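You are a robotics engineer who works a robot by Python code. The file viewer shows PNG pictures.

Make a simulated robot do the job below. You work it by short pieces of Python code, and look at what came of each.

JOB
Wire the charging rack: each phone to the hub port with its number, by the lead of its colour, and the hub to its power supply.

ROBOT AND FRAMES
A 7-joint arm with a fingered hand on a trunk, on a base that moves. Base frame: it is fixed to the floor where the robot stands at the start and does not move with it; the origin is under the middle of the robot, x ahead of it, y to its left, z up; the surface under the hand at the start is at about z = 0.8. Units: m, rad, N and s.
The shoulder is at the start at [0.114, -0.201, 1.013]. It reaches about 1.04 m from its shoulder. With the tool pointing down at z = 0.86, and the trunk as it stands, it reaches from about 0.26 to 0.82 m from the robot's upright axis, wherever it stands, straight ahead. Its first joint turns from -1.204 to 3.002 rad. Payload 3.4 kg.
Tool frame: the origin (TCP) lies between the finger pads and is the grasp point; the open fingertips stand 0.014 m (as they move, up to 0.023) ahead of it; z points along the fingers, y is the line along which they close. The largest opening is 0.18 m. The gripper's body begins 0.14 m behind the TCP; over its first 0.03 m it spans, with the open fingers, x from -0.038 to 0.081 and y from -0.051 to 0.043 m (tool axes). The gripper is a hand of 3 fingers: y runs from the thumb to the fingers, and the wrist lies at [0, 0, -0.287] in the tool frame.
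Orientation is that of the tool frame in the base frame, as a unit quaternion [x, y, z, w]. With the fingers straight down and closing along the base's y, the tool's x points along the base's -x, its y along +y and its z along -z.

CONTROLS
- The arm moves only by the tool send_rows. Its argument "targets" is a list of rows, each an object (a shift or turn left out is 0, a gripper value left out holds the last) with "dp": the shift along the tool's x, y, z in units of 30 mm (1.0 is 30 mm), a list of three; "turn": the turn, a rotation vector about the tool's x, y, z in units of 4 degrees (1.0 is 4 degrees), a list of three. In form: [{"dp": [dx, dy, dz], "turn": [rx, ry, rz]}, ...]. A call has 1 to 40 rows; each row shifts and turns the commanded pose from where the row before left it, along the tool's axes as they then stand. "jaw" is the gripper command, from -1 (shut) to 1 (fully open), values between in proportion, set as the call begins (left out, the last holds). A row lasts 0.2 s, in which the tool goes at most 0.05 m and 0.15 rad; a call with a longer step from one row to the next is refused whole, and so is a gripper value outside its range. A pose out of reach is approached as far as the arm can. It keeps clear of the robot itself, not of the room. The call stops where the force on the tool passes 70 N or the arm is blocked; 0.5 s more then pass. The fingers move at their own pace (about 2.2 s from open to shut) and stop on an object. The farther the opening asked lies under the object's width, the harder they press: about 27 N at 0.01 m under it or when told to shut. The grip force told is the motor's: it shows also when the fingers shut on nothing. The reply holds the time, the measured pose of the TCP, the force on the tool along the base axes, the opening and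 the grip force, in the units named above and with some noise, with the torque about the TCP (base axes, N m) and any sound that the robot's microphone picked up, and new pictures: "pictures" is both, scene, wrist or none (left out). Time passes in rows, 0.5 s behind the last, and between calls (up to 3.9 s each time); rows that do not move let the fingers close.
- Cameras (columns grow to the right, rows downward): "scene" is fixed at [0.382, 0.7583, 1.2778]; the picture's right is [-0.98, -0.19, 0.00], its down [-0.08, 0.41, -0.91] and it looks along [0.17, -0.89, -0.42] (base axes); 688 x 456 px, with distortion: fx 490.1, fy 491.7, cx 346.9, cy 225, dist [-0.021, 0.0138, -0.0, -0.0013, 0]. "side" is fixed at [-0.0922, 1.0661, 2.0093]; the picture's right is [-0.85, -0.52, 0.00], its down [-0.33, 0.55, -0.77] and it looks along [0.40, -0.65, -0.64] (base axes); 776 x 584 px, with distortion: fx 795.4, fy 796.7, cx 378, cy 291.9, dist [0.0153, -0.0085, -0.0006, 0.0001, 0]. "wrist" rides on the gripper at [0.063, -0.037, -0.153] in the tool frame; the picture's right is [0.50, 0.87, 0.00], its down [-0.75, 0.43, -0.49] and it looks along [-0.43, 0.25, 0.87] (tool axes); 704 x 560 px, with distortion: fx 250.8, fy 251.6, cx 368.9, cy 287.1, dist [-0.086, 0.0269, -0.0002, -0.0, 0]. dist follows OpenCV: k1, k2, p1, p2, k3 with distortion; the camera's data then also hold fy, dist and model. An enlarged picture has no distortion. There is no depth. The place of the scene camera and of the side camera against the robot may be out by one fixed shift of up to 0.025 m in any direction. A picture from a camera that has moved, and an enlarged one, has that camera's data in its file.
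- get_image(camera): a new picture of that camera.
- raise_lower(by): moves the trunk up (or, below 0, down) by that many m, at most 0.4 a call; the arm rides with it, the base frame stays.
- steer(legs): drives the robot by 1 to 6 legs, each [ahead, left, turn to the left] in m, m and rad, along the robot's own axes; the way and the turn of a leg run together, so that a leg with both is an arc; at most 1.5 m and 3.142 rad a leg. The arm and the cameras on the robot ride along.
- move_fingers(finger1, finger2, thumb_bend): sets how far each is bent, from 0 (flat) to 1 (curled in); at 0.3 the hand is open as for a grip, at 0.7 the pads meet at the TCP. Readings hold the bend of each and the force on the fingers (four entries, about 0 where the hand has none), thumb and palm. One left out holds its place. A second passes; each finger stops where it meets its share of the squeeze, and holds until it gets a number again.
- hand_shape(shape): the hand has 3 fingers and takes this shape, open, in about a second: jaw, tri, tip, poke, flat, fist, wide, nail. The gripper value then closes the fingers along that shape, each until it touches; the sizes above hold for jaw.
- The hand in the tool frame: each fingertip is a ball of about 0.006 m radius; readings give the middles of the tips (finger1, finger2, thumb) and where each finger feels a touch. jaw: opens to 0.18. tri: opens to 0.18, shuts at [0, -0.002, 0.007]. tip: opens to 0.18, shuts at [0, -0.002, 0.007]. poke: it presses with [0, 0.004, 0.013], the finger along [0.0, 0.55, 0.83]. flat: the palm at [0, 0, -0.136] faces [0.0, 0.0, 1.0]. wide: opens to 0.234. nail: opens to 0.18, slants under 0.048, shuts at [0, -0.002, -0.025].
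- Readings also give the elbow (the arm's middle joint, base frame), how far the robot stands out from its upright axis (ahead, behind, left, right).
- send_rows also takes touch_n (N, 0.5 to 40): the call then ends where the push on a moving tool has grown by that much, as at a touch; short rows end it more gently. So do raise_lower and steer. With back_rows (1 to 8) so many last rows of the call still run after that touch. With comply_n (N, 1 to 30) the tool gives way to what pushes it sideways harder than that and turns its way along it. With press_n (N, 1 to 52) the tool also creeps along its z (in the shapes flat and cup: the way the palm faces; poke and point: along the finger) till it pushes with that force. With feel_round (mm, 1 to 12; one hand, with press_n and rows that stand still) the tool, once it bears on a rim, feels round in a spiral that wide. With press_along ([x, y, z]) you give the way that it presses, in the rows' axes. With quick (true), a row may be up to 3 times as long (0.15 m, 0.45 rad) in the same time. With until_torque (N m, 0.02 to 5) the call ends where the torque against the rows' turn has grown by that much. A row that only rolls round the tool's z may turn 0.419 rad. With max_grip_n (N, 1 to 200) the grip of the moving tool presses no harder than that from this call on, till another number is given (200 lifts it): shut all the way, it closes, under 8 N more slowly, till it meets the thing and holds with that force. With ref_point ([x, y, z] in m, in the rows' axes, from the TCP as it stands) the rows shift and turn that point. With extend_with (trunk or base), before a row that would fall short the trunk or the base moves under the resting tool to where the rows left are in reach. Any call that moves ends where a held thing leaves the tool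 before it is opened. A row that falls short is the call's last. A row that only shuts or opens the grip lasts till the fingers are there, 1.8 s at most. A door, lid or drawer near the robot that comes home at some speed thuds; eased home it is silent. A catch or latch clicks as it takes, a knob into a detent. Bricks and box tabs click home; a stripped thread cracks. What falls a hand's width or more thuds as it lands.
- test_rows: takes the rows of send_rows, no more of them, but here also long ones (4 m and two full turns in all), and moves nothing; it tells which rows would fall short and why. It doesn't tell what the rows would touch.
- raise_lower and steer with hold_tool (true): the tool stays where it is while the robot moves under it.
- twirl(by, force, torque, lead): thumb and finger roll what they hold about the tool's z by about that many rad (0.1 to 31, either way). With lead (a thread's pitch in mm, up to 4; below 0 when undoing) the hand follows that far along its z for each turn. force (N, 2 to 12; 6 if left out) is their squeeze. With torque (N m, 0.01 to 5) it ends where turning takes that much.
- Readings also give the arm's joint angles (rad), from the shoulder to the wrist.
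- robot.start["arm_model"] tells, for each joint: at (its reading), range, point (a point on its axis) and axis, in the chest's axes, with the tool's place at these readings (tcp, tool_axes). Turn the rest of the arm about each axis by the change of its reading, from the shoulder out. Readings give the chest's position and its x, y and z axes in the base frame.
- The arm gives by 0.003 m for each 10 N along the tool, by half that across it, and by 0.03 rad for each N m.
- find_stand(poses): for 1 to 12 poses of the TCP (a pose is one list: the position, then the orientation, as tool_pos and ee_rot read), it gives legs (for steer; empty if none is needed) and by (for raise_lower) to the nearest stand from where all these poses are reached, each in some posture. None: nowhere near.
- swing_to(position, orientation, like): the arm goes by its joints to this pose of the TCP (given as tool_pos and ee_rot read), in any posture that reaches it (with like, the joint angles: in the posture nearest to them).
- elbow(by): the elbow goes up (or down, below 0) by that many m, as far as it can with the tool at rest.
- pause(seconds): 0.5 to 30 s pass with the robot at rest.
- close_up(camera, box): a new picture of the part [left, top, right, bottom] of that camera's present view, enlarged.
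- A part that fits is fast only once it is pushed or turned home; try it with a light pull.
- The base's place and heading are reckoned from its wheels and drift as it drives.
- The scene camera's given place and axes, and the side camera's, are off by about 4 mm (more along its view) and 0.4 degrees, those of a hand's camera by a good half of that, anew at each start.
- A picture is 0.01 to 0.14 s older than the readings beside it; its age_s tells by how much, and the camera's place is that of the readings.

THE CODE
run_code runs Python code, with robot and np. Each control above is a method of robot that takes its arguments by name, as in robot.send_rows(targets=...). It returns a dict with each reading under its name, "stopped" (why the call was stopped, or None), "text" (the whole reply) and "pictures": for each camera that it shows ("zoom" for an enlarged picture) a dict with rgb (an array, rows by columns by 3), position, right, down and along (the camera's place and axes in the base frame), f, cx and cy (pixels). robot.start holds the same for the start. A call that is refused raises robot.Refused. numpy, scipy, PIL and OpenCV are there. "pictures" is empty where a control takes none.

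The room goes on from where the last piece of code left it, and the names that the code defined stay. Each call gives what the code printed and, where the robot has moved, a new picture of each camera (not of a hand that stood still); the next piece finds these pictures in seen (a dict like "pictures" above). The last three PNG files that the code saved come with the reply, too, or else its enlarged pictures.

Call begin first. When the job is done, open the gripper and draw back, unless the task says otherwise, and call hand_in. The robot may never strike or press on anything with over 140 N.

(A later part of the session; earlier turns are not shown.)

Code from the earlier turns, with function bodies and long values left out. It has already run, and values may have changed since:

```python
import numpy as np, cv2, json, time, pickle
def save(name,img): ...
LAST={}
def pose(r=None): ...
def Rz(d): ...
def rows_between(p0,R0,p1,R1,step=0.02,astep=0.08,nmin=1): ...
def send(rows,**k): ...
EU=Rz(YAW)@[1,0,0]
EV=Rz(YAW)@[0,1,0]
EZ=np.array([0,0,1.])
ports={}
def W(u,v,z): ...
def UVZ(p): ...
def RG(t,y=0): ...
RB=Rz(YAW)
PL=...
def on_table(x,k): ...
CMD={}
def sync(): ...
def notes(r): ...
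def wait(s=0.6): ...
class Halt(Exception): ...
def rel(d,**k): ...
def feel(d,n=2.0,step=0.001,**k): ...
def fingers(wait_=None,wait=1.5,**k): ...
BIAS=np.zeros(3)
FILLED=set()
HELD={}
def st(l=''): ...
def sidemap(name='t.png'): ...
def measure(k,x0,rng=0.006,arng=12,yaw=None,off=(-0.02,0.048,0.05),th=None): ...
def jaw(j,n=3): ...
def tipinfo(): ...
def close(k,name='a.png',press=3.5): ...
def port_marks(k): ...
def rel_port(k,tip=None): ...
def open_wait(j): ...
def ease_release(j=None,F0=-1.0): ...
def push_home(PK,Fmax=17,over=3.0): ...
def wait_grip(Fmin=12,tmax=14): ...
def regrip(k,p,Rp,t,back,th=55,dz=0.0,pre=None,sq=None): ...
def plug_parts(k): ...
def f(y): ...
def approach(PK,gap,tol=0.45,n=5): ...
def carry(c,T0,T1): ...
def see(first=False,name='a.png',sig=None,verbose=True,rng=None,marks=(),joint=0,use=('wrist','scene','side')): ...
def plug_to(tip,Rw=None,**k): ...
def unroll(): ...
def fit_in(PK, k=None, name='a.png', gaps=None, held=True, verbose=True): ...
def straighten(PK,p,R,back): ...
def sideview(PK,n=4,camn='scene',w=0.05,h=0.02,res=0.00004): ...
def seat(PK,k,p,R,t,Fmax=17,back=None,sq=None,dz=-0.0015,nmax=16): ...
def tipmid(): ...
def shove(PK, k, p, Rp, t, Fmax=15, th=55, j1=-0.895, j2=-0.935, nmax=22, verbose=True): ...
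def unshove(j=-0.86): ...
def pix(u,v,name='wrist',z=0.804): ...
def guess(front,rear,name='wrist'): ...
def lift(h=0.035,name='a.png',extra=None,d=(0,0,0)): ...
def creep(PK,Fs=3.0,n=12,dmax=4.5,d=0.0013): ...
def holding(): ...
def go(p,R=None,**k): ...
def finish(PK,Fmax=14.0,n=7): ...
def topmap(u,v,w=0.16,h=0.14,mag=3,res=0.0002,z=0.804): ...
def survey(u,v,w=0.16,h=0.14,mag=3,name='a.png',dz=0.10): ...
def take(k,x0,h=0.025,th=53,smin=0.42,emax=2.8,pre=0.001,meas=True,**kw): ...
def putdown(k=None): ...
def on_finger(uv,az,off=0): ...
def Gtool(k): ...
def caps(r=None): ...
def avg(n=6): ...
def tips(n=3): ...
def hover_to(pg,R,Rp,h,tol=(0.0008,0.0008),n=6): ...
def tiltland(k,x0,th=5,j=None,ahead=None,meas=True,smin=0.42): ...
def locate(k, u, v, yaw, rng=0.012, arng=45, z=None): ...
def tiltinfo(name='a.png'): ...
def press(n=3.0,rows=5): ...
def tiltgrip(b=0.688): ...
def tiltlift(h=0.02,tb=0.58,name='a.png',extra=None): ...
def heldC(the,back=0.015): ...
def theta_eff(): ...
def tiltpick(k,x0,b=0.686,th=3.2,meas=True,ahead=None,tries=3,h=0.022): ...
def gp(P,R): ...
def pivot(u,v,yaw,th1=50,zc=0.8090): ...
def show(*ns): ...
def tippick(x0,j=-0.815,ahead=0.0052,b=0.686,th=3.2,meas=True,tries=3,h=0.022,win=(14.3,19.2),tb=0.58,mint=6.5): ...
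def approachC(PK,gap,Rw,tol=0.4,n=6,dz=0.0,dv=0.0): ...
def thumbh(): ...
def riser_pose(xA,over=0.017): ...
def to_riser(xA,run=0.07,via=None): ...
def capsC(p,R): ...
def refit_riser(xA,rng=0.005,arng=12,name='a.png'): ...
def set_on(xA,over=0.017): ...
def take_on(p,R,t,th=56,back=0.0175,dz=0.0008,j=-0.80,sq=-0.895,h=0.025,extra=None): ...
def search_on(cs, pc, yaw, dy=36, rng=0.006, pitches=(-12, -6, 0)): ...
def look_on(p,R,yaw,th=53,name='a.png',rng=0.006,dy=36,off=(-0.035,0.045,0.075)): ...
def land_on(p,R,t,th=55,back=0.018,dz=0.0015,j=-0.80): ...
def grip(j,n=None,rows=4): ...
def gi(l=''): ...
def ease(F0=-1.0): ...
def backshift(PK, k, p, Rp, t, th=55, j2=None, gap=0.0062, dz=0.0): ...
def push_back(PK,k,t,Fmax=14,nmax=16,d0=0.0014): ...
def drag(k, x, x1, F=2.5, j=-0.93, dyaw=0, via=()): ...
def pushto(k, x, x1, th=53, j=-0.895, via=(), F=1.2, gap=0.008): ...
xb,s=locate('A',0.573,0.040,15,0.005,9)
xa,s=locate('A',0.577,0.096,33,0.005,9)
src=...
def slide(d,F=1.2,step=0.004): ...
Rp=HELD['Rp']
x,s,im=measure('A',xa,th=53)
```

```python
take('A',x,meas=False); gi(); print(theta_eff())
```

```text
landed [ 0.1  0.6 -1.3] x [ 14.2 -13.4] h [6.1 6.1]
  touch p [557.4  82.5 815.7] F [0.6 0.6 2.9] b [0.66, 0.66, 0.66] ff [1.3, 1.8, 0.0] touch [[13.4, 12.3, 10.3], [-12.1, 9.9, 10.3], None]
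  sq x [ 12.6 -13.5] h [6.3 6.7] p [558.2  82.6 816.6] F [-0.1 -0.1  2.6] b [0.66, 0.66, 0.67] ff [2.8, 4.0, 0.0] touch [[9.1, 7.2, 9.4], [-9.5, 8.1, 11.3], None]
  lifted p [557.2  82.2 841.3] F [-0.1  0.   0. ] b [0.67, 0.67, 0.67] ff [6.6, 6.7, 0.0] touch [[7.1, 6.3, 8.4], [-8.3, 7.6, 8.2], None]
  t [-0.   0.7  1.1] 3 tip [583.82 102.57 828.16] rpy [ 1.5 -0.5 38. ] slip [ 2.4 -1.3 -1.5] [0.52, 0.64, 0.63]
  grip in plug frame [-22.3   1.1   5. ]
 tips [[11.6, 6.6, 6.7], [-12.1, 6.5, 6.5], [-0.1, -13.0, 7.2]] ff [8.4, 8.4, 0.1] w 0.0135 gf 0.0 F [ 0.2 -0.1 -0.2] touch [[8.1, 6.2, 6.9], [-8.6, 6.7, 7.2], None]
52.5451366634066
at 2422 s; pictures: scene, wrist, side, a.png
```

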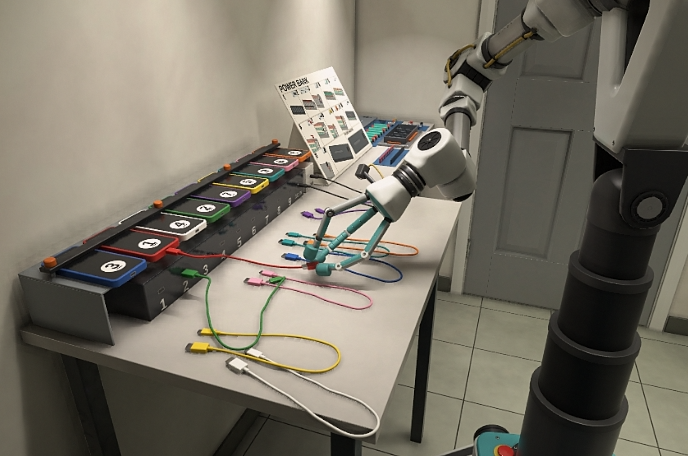

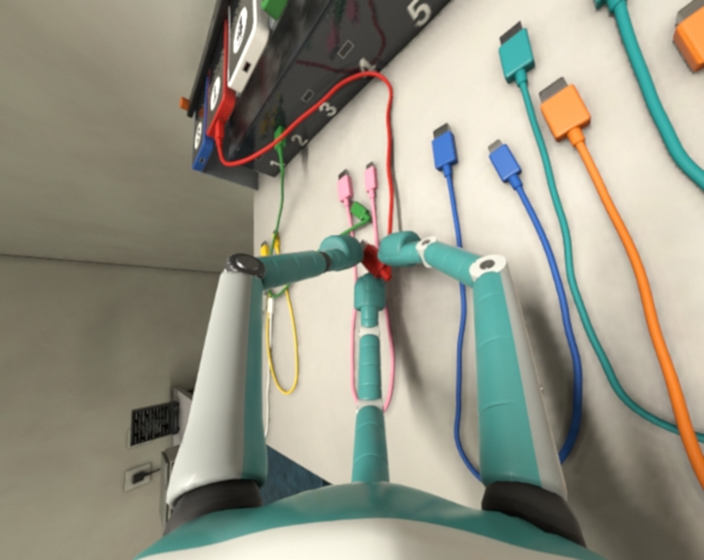

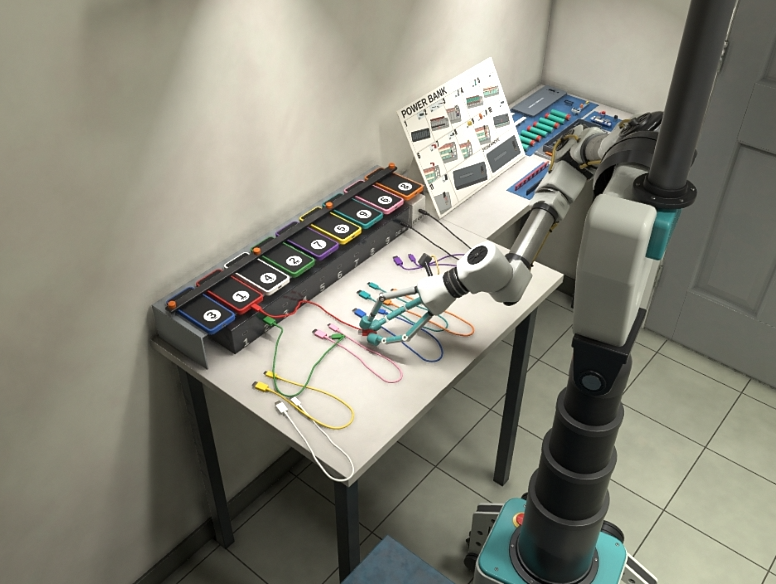

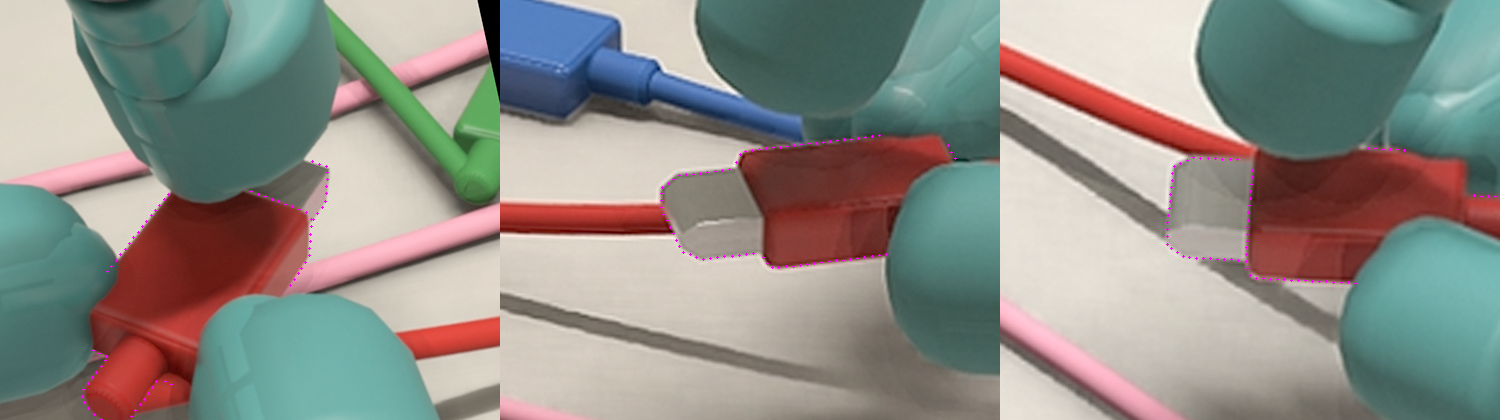

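```python
PK='H1'
plug_to(W(0.56,0.14,0.90),RB@Rz(15),step=0.01,w=0)
plug_to(W(0.49,0.25,0.95),step=0.012,w=0.5); st()
plug_to(W(0.62,0.275,0.93),step=0.01,w=0); 
plug_to(W(0.69,0.275,0.87),step=0.01,w=0)
plug_to(ports[PK]-0.04*EU,step=0.008); gi()
see(True,marks=[port_marks(PK)],rng=0.003);
```

```text
p [455.7 249.9 962.8] F [-0.2  0.1  0. ] b [0.67, 0.67, 0.67] ff [12.0, 11.9, 0.0] touch [[8.5, 6.4, 6.8], [-7.9, 5.3, 6.9], None]
 tips [[11.2, 6.4, 7.2], [-11.1, 6.1, 7.4], [-0.1, -13.0, 7.2]] ff [14.4, 14.4, 0.0] w 0.013 gf 0.1 F [ 0.3 -0.1  0.2] touch [[8.1, 5.8, 7.0], [-8.4, 5.5, 6.8], None]
  t [0.8 0.7 0.6] 2 tip [719.78 270.53 840.21] rpy [-1.   0.3  0.9] slip [-1.9  2.4  0.9] [0.5, 0.49, 0.6]
at 2437 s; pictures: scene, wrist, side, a.png
```

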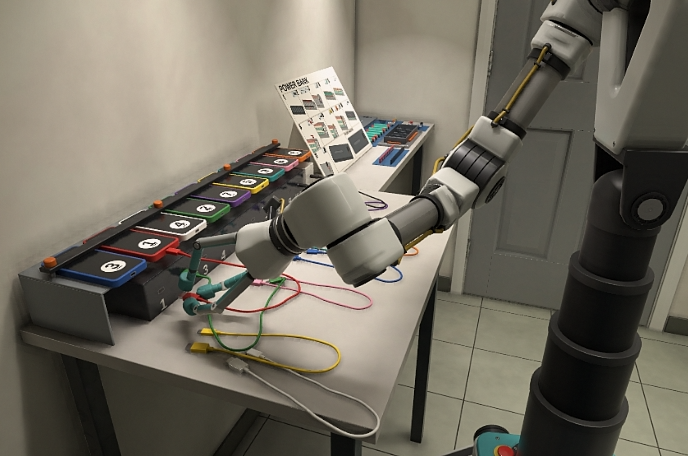

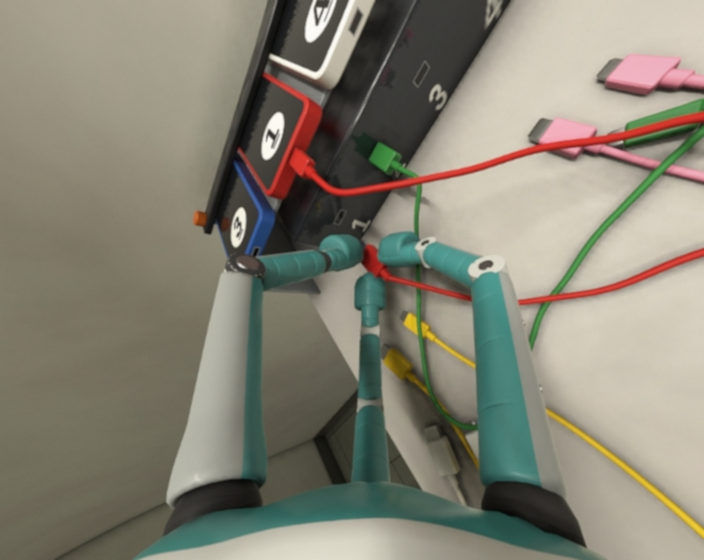

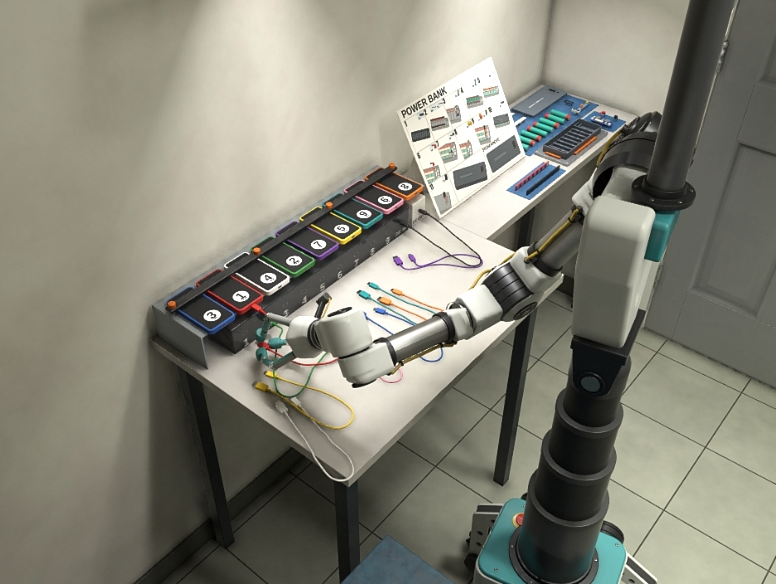

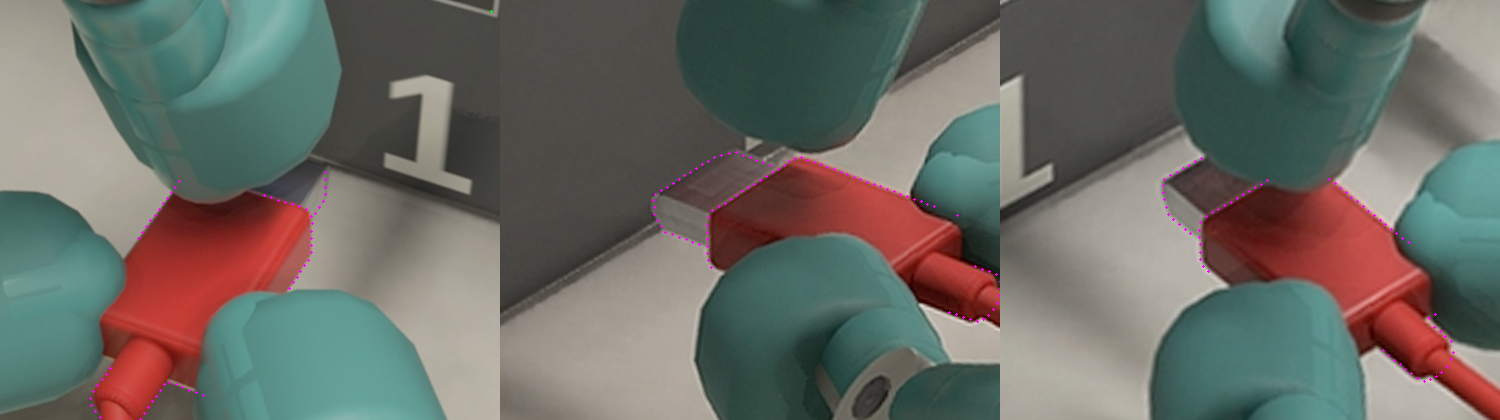

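```python
src='''
def enter(PK,Fs=3.5):
    plug_to(ports[PK]-0.012*EU,step=0.005); see(False,marks=[port_marks(PK)],name=None)
    approach(PK,0.0045,n=3); see(False,marks=[port_marks(PK)],name=None); im0=HELD['img']; e=rel_port(PK); print('  before',np.round(e,2))
    if max(abs(e[1]),abs(e[2]))>0.6: approach(PK,0.0035,n=4)
    e,F=creep(PK,Fs,n=12,dmax=5,d=0.0012); st('  crept')
    p,R,t,img=fit_in(PK,name=None); save('a.png',np.vstack([im0,img]))
    return p,R,t
'''
open('/workdir/lib43.py','w').write(src); exec(src)
p,R,t=enter(PK)
```

```text
t [1.1 0.2 1. ] 1 tip [746.77 266.55 841.93] rpy [-0.5 -0.3 -0.1] slip [ 0.  -0.8  0.5] [0.55, 0.5, 0.52]
  approach [-5.98  0.28  0.27] tries 2
  t [0.8 0.8 0.5] 1 tip [754.54 267.38 838.44] rpy [ 0.   0.  -0.3] slip [ 1.7 -0.7 -0.6] [0.53, 0.51, 0.51]
  before [-4.49  0.18 -0.86]
  approach [-3.95  0.1   0.37] tries 1
  creep [(-2.1, 1.1, 1.2, -0.1), (-1.9, 1.0, 0.2, -0.1), (0.4, -0.4, -0.3, -0.2), (0.5, -0.7, 0.3, -0.2), (1.5, 0.2, -0.4, -1.1), (1.5, 0.1, -0.5, -1.3), (3.3, -0.3, 1.0, -3.0), (4.2, 0.3, 1.3, -4.3)]
  crept p [729.5 267.3 853.7] F [-4.3 -0.2 -0.1] b [0.67, 0.67, 0.67] ff [17.9, 17.9, 0.0] touch [[8.3, 7.5, 6.5], [-7.6, 6.6, 7.4], None]
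  in H1 front [-6.23  0.41  0.22] rpy [ 0.4  1.8 -0.5] [0.57, 0.56, 0.55] t [0.5 0.4 0.3]
at 2452 s; pictures: scene, wrist, side, a.png
```

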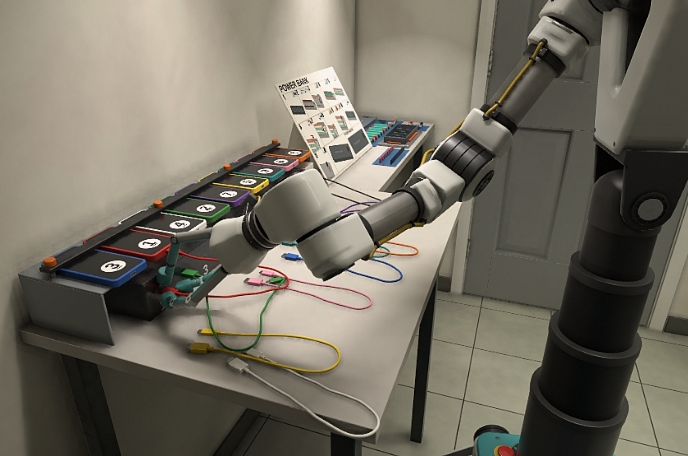

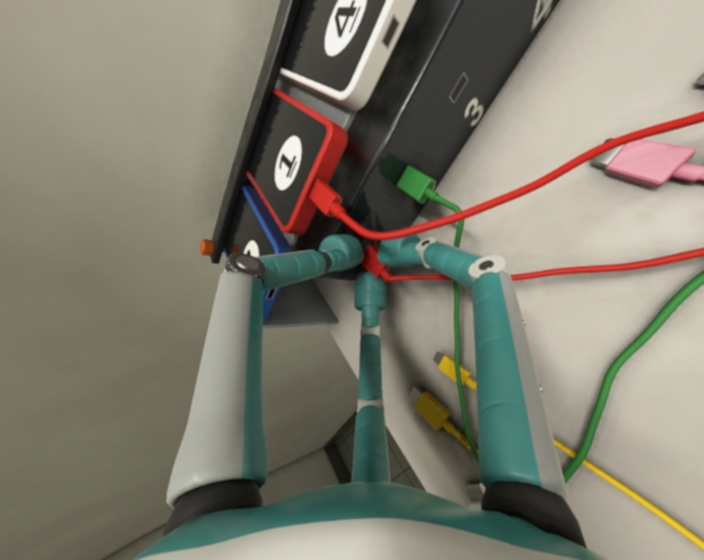

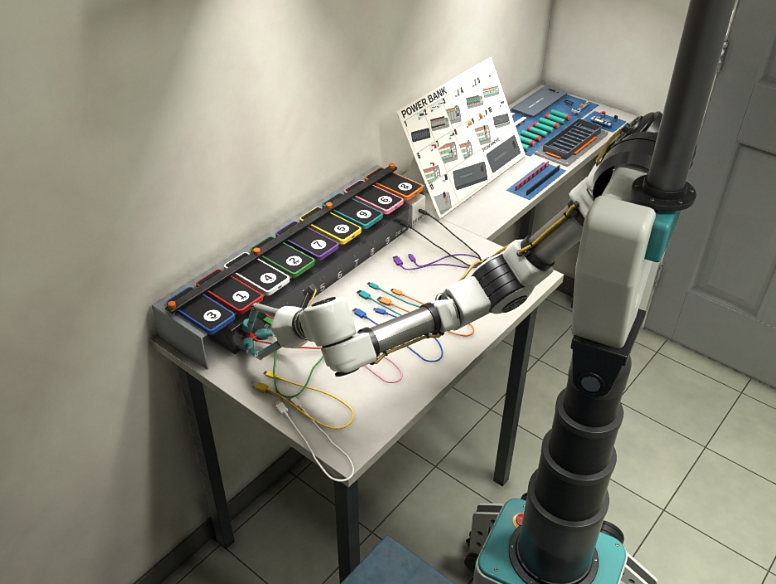

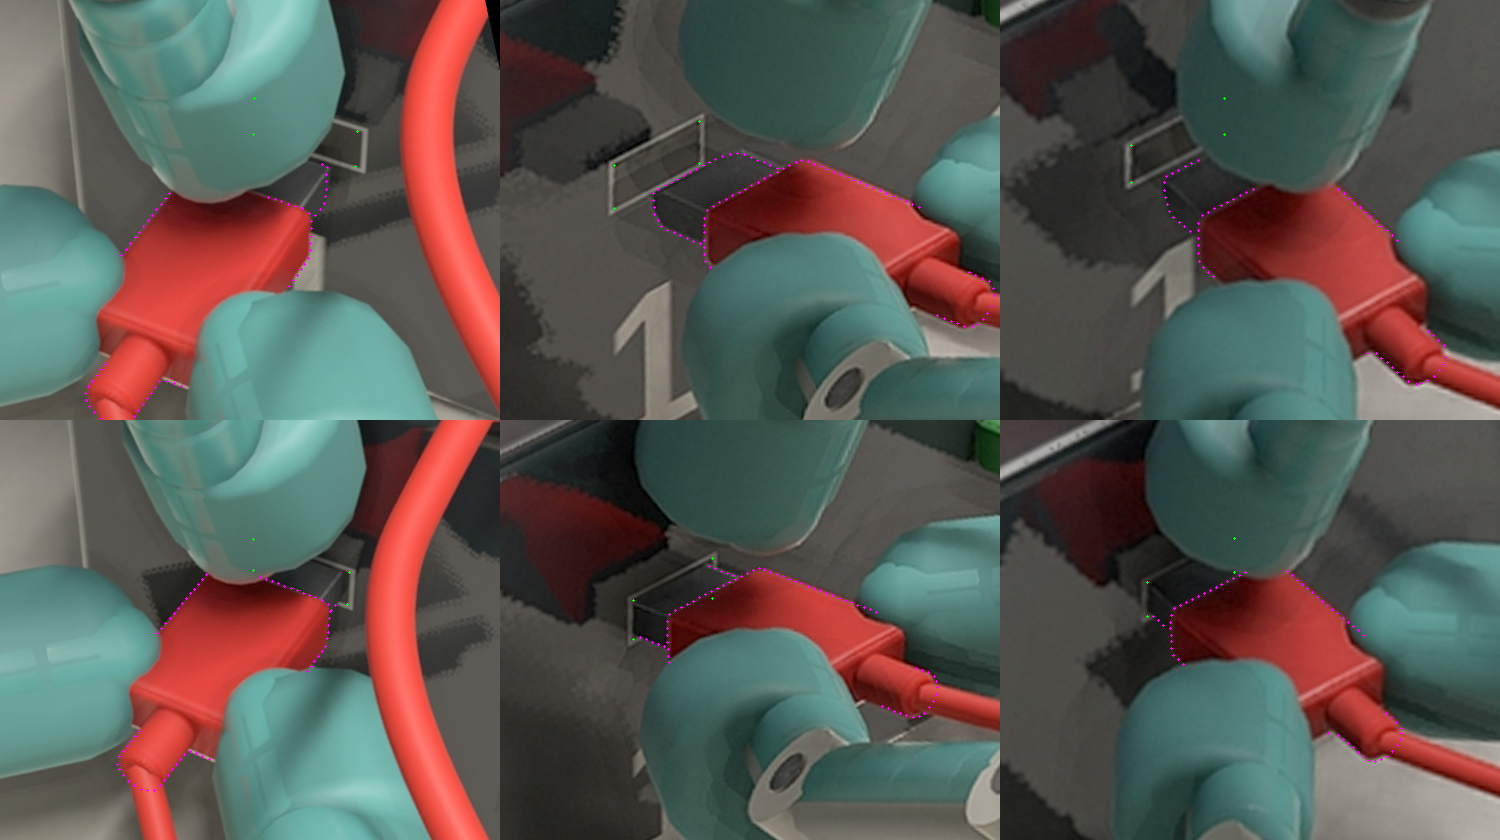

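```python
src='''
def push2(PK,Fmax=15,d0=0.0022,nmax=10):
    sl=PL[HELD['k']]['sl']; snapd=False; log=[]; after=0
    for i in range(nmax):
        F=UVZ(LAST.get('mean force',LAST['force']))
        d=(d0 if not snapd else 0.0014)*EU+np.clip(F[1]*0.0002,-0.0005,0.0005)*EV*(abs(F[1])>1)+np.clip(F[2]*0.0002,-0.0005,0.0005)*EZ*(abs(F[2])>1)
        rel(d,lrn=False,w=0,soft=True); txt=LAST['text']; F=UVZ(LAST['force']); e=rel_port(PK); log.append((round(float(e[0]-sl),1),round(float(F[0]),1),LAST['finger forces'][4]))
        if 'snap' in txt or 'click' in txt: snapd=True
        elif snapd: after+=1
        if F[0]<-Fmax or e[0]>sl+4 or LAST['finger forces'][4]>3 or (after>=1 and F[0]<-10) or after>=3 or not holding(): break
    wait(0.5); snapd|='snap' in LAST['text']
    print('  push',log,'SNAP' if snapd else 'no snap'); st('  end')
    return snapd
'''
open('/workdir/lib43.py','a').write(src); exec(src)
sn=push2(PK); p,R,t,img=fit_in(PK)
```

```text
!! heard: snap
  push [(-4.8, -6.5, 0.0), (-2.3, -10.4, 0.0), (-1.0, -8.2, 0.0), (0.7, -8.3, 0.0), (1.3, -12.3, 0.0)] SNAP
  end p [737.2 267.1 853.1] F [-11.8  -2.2   1.1] b [0.67, 0.67, 0.67] ff [19.1, 16.8, 0.0] touch [[7.6, 6.7, 6.4], [-7.7, 6.4, 6.6], None]
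  in H1 front [0.69 0.23 0.13] rpy [-0.4  1.1 -1.6] [0.56, 0.62, 0.6] t [0.3 0.5 1.9]
at 2456 s; pictures: scene, wrist, side, a.png
```

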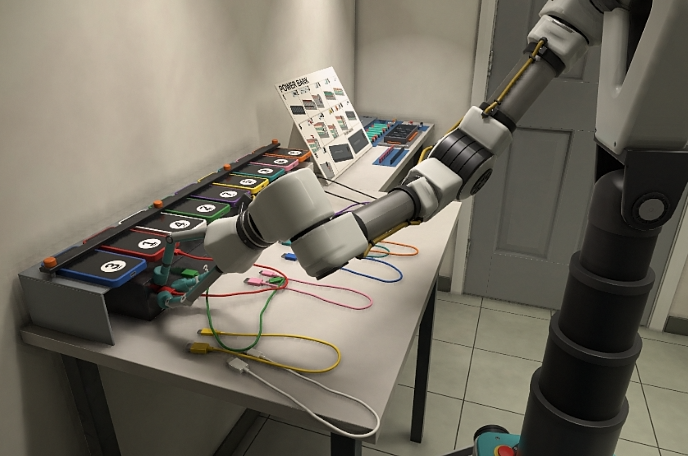

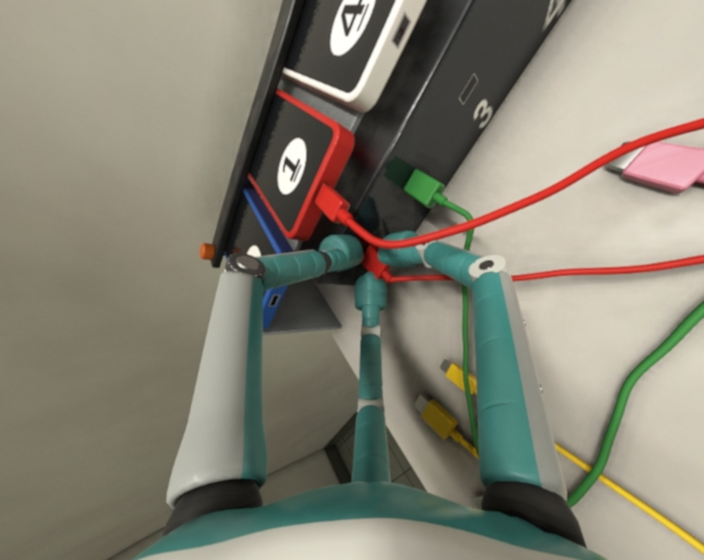

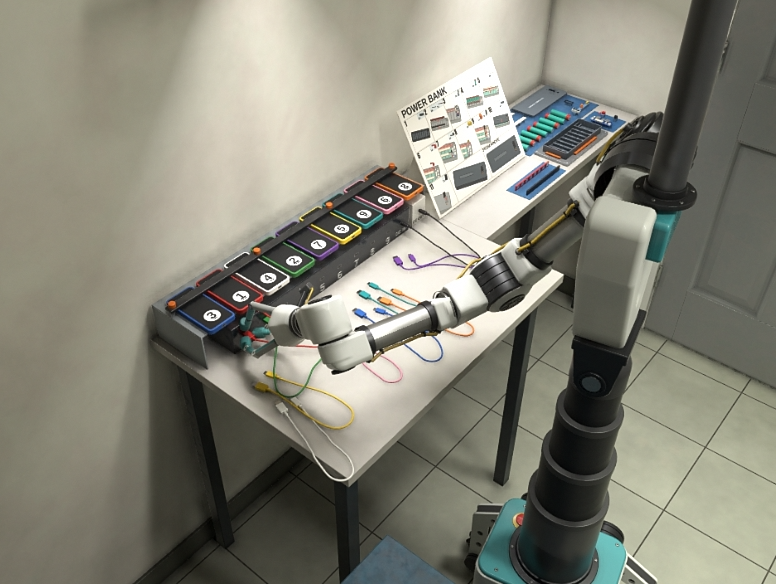

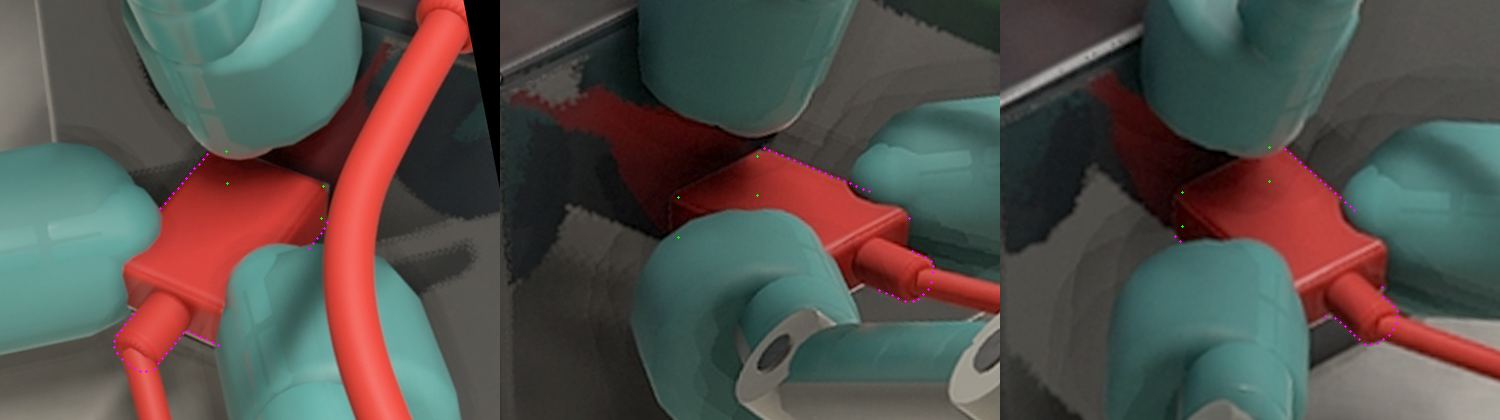

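```python
src='''
def let_go(PK,back=(-0.07,0.0,0.004),up=0.05,j=None):
    k=HELD.get('k') or ('A' if PK[0]=='H' else 'C'); j=j or {'A':-0.76,'C':-0.80}[k]
    ease(); ok=open_wait(j)
    if not ok: ok=open_wait(j+0.04)
    st('  open')
    if not ok and min(LAST['finger forces'][:2])>0.7: raise Halt('still holding')
    sync(); HELD.clear()
    rel(W(-0.008,0,0.009),step=0.003,w=0,lrn=False); rel(W(*back),step=0.008,w=0,touch_n=4)
    if up: rel([0,0,up],step=0.01,touch_n=4)
    else: wait(0.5)
    p,R,t,img=fit_in(PK,k,held=False,gaps=np.arange(-0.4,5,0.6)); e=rel_port(PK,p)
    if e[0]>-0.6: FILLED.add(PK); print('  SEATED',PK)
    return p,R,t
'''
open('/workdir/lib43.py','a').write(src); exec(src)
let_go(PK,back=(-0.07,0.03,0.004),up=0.03);
```

```text
open p [735.3 265.6 853.7] F [-3.3 -0.  -0.6] b [0.66, 0.66, 0.65] ff [0.5, 0.6, 3.2] touch [[8.2, 8.2, 6.8], [-7.8, 8.8, 6.2], [-0.7, -18.8, 15.1]]
  in H1 front [ 0.18 -0.02 -0.35] rpy [-0.1 -2.5  0.6] [0.66, 0.64, 0.62] t [1.5 0.2 0.7]
  SEATED H1
at 2473 s; pictures: scene, wrist, side, a.png
```

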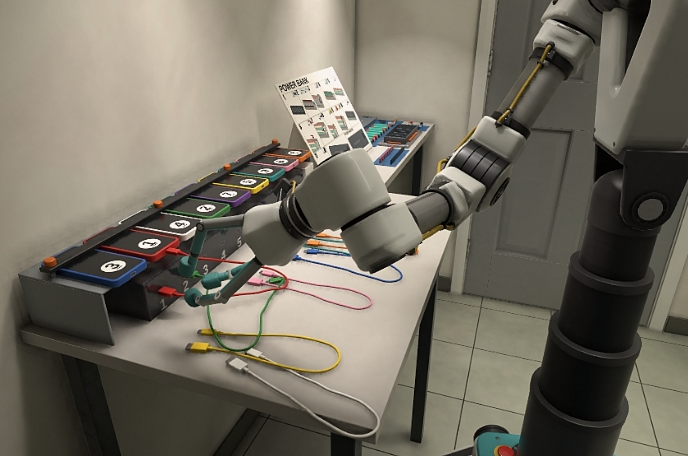

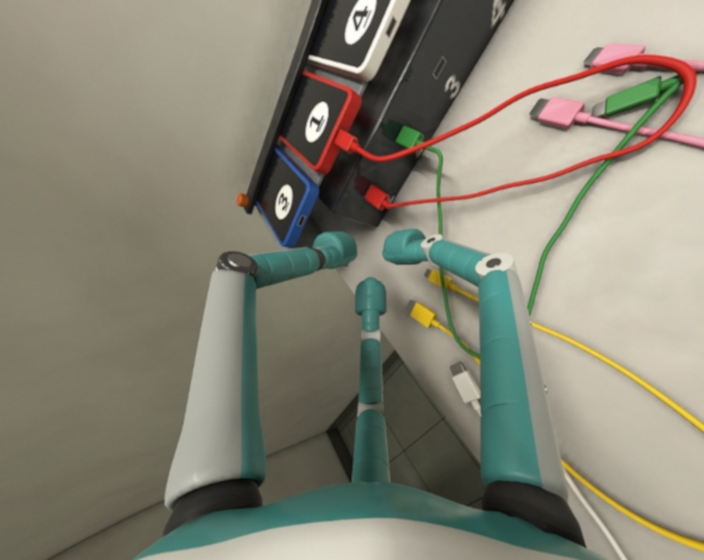

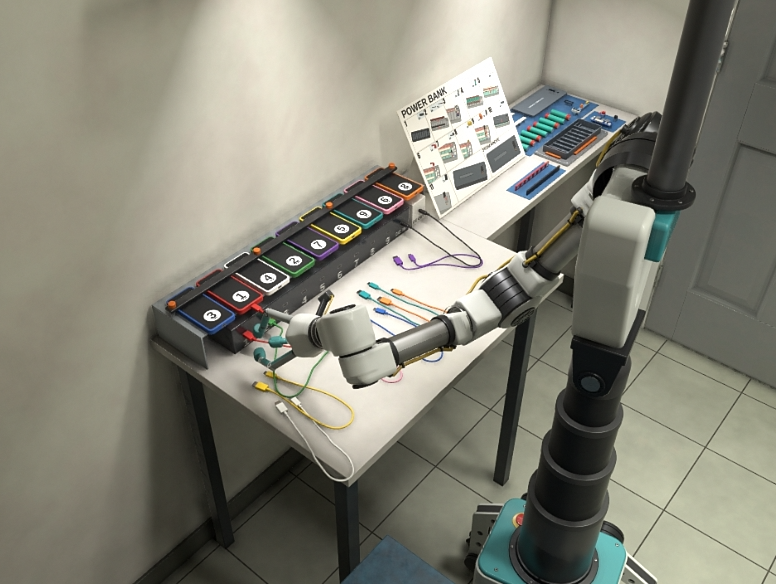

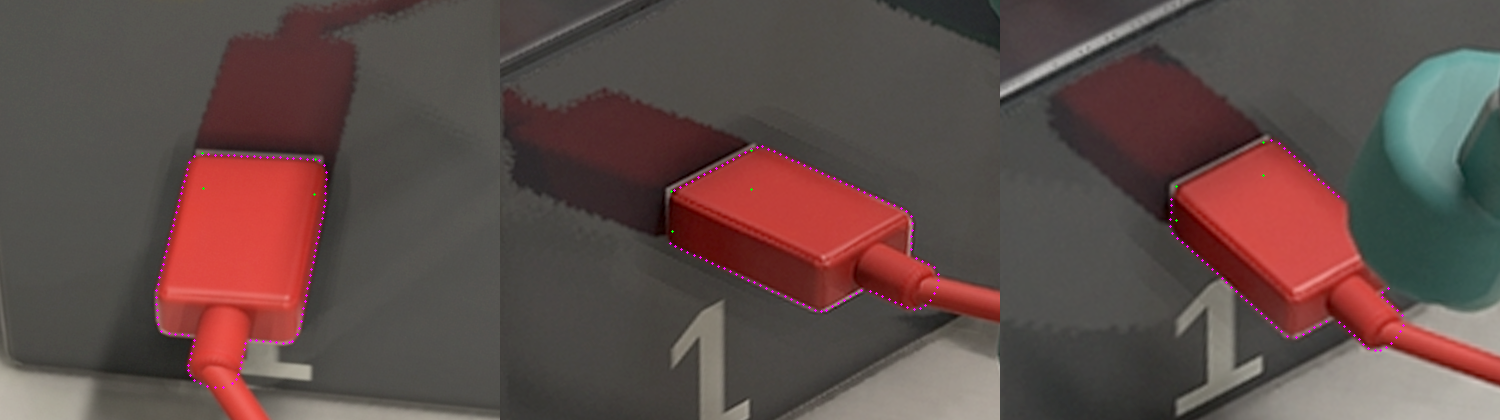

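```python
go(W(0.66,0.31,0.99),RG(30,0),w=0)
go(W(0.70,-0.05,1.02),RG(10,0),w=0.6)
sidemap('t.png')
```

```text
at 2483 s; pictures: scene, wrist, side, t.png
```

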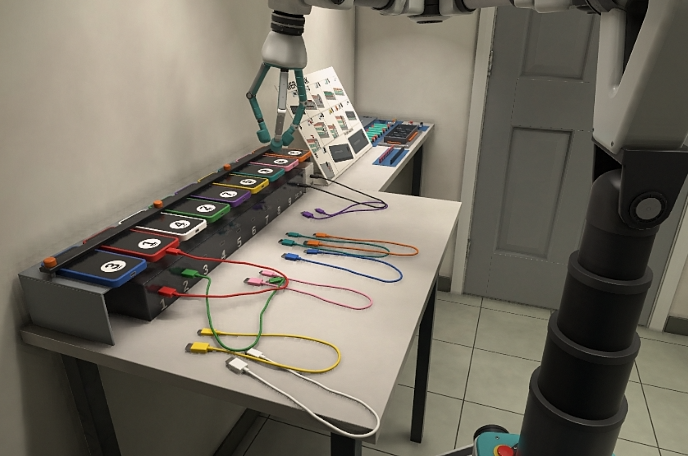

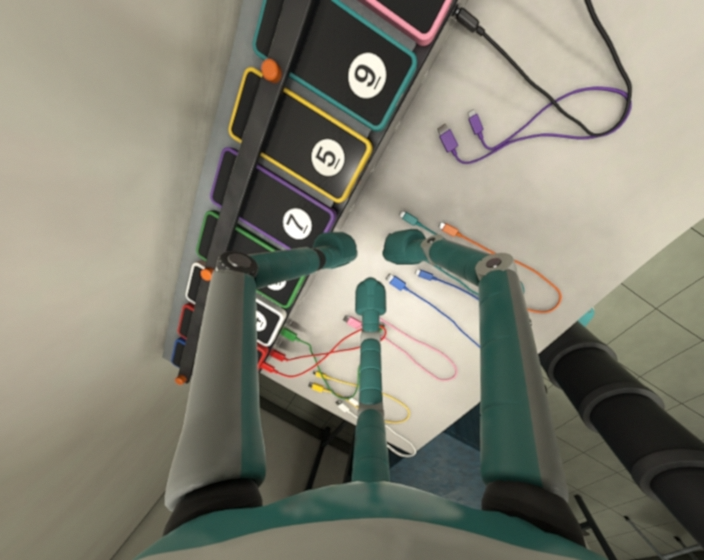

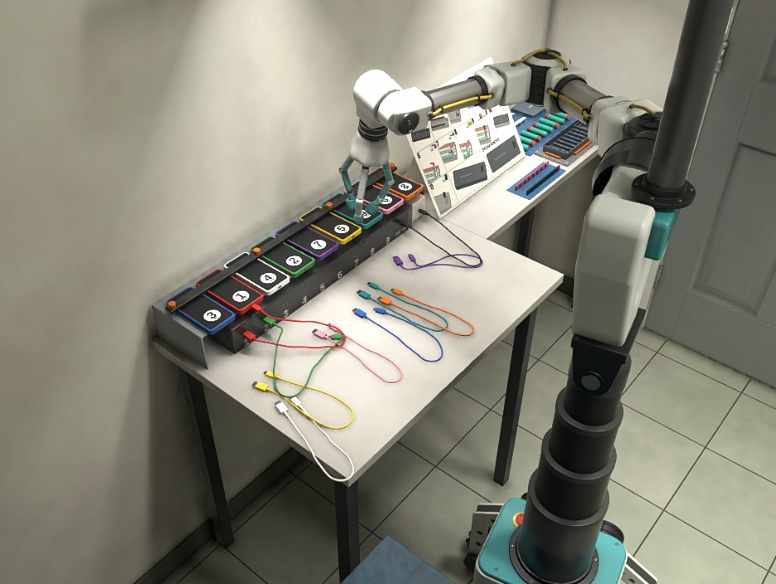

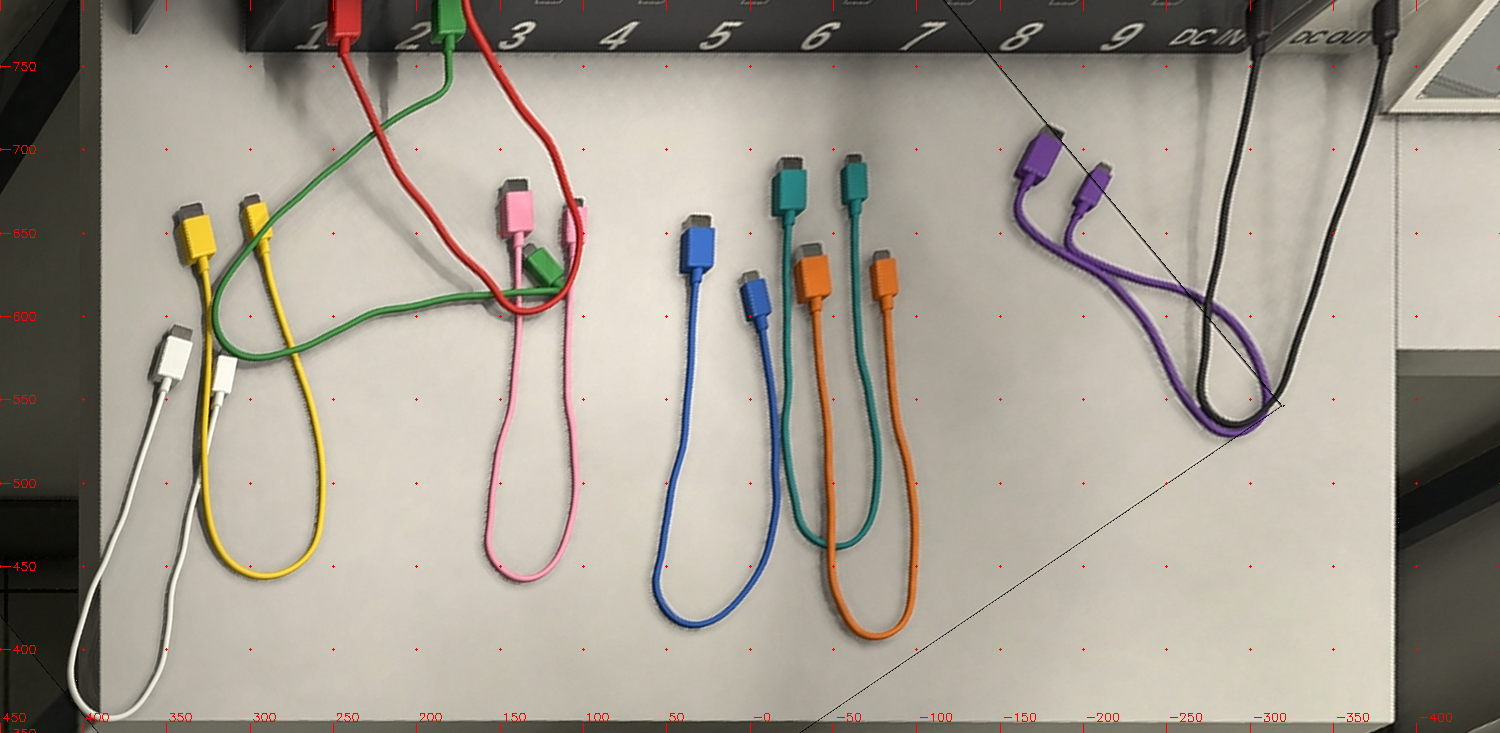

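```python
src='''
def setdown(x,via=(),k='C'):
    # lay a lightly held small plug flat on the table
    pb,Rp=on_table(np.array(x,float),k); tip=pb+PL[k]['sl']/1000*Rp[:,0]
    rel([0,0,0.012],step=0.004,w=0)
    for P,y in via: plug_to(P,RB@Rz(y),step=0.008,w=0)
    plug_to(tip+[0,0,0.014],Rp,step=0.008); st('  over '+tipinfo())
    feel([0,0,-0.016],1.2); st('  down '+tipinfo())
    HELD.clear(); fingers(finger1=0.65,finger2=0.65,wait=0.6); sync()
    rel([0,0,0.012],step=0.003,w=0,soft=True,lrn=False); rel([0,0,0.04],step=0.008,w=0,soft=True)
'''
open('/workdir/lib43.py','a').write(src); exec(src)
tippick([0.683,-0.211,-27]);
```

```text
fit C [ 683.  -211.8  -28.8] 0.55
  refit [ 1.4  0.1 -0. ] 0.61
  landed [-0.4 -0.2 -0.5] x [ 13.1 -13. ] h [9. 8.]
  touch p [ 674.2 -206.2  815.4] F [0.1 0.2 0.7] b [0.66, 0.66, 0.67] ff [0.0, 0.1, 0.6] touch [None, None, [-0.5, -11.6, 11.1]]
  pressed x [ 11.3 -11.3] h [7.  6.5] p [ 674.2 -206.   814. ] F [ 0.7 -0.4  2.6] b [0.67, 0.67, 0.66] ff [2.7, 2.2, 1.7] touch [[6.6, 7.7, 8.5], [-7.2, 6.8, 9.3], [0.4, -9.5, 10.9]]
  tilt [  0.8  14.5 -29.7] [0.47, 0.55, 0.58] tips in plug frame [[-13.3, -10.9, 3.1], [-13.5, 11.1, 2.1], [4.9, 0.2, 8.5]]
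  refit [-1.6 -2.4  0.6] 0.16
  landed [ 0.2 -1.6 -0.8] x [ 11.9 -12.7] h [8.1 8.2]
  touch p [ 672.6 -205.5  815.2] F [-0.1  0.   1.6] b [0.67, 0.67, 0.66] ff [1.2, 0.7, 0.3] touch [[8.1, 8.6, 11.4], [-8.9, 9.0, 10.9], [-0.2, -11.7, 12.7]]
  pressed x [ 11.9 -12.7] h [7.8 8. ] p [ 673.8 -204.9  814.9] F [-0.4 -0.2  3. ] b [0.67, 0.67, 0.66] ff [1.9, 1.4, 0.4] touch [[8.8, 8.9, 12.7], [-9.0, 8.2, 11.8], [-0.9, -10.6, 12.1]]
  tilt [  2.2  14.2 -30. ] [0.51, 0.53, 0.61] tips in plug frame [[-15.1, -13.0, 3.1], [-14.8, 11.6, 2.4], [5.0, -0.5, 9.1]]
  closed x [ 11.  -11.2] h [9.4 9.3] p [ 672.3 -203.8  816.4] F [-1.2  0.6  5.6] b [0.68, 0.67, 0.66] ff [2.7, 2.8, 0.9] touch [[7.5, 6.1, 9.5], [-7.1, 7.0, 10.3], [-0.3, -12.2, 11.9]]
  closed x [ 10.5 -10.2] h [6.6 6.5] p [ 673.1 -204.5  815. ] F [-0.5  0.6  4.2] b [0.67, 0.67, 0.66] ff [4.7, 6.5, 0.1] touch [[6.5, 7.7, 10.9], [-7.2, 6.8, 11.9], None]
  up x [10.5 -8.8] h [11.6 12.2] p [ 673.  -204.8  820. ] F [ 0.2 -0.1 -0.1] b [0.67, 0.68, 0.66] ff [6.0, 5.9, 0.1] touch [[7.0, 5.3, 8.1], [-5.4, 4.5, 8.8], None]
  up x [ 11.5 -10.3] h [28.6 28.7] p [ 674.2 -206.2  835.6] F [ 0.1  0.3 -0. ] b [0.68, 0.68, 0.57] ff [4.1, 4.1, 0.0] touch [[6.1, 4.9, 7.5], [-6.4, 4.4, 7.9], None]
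  t [2.4 0.1 1. ] 1 tip [ 687.89 -211.37  820.7 ] rpy [ -1.4  13.9 -29.5] slip [-3.8  1.7 -2.5] [0.46, 0.59, 0.61]
  grip [-11.8  -1.7   4.2]
at 2530 s; pictures: scene, wrist, side, a.png
```

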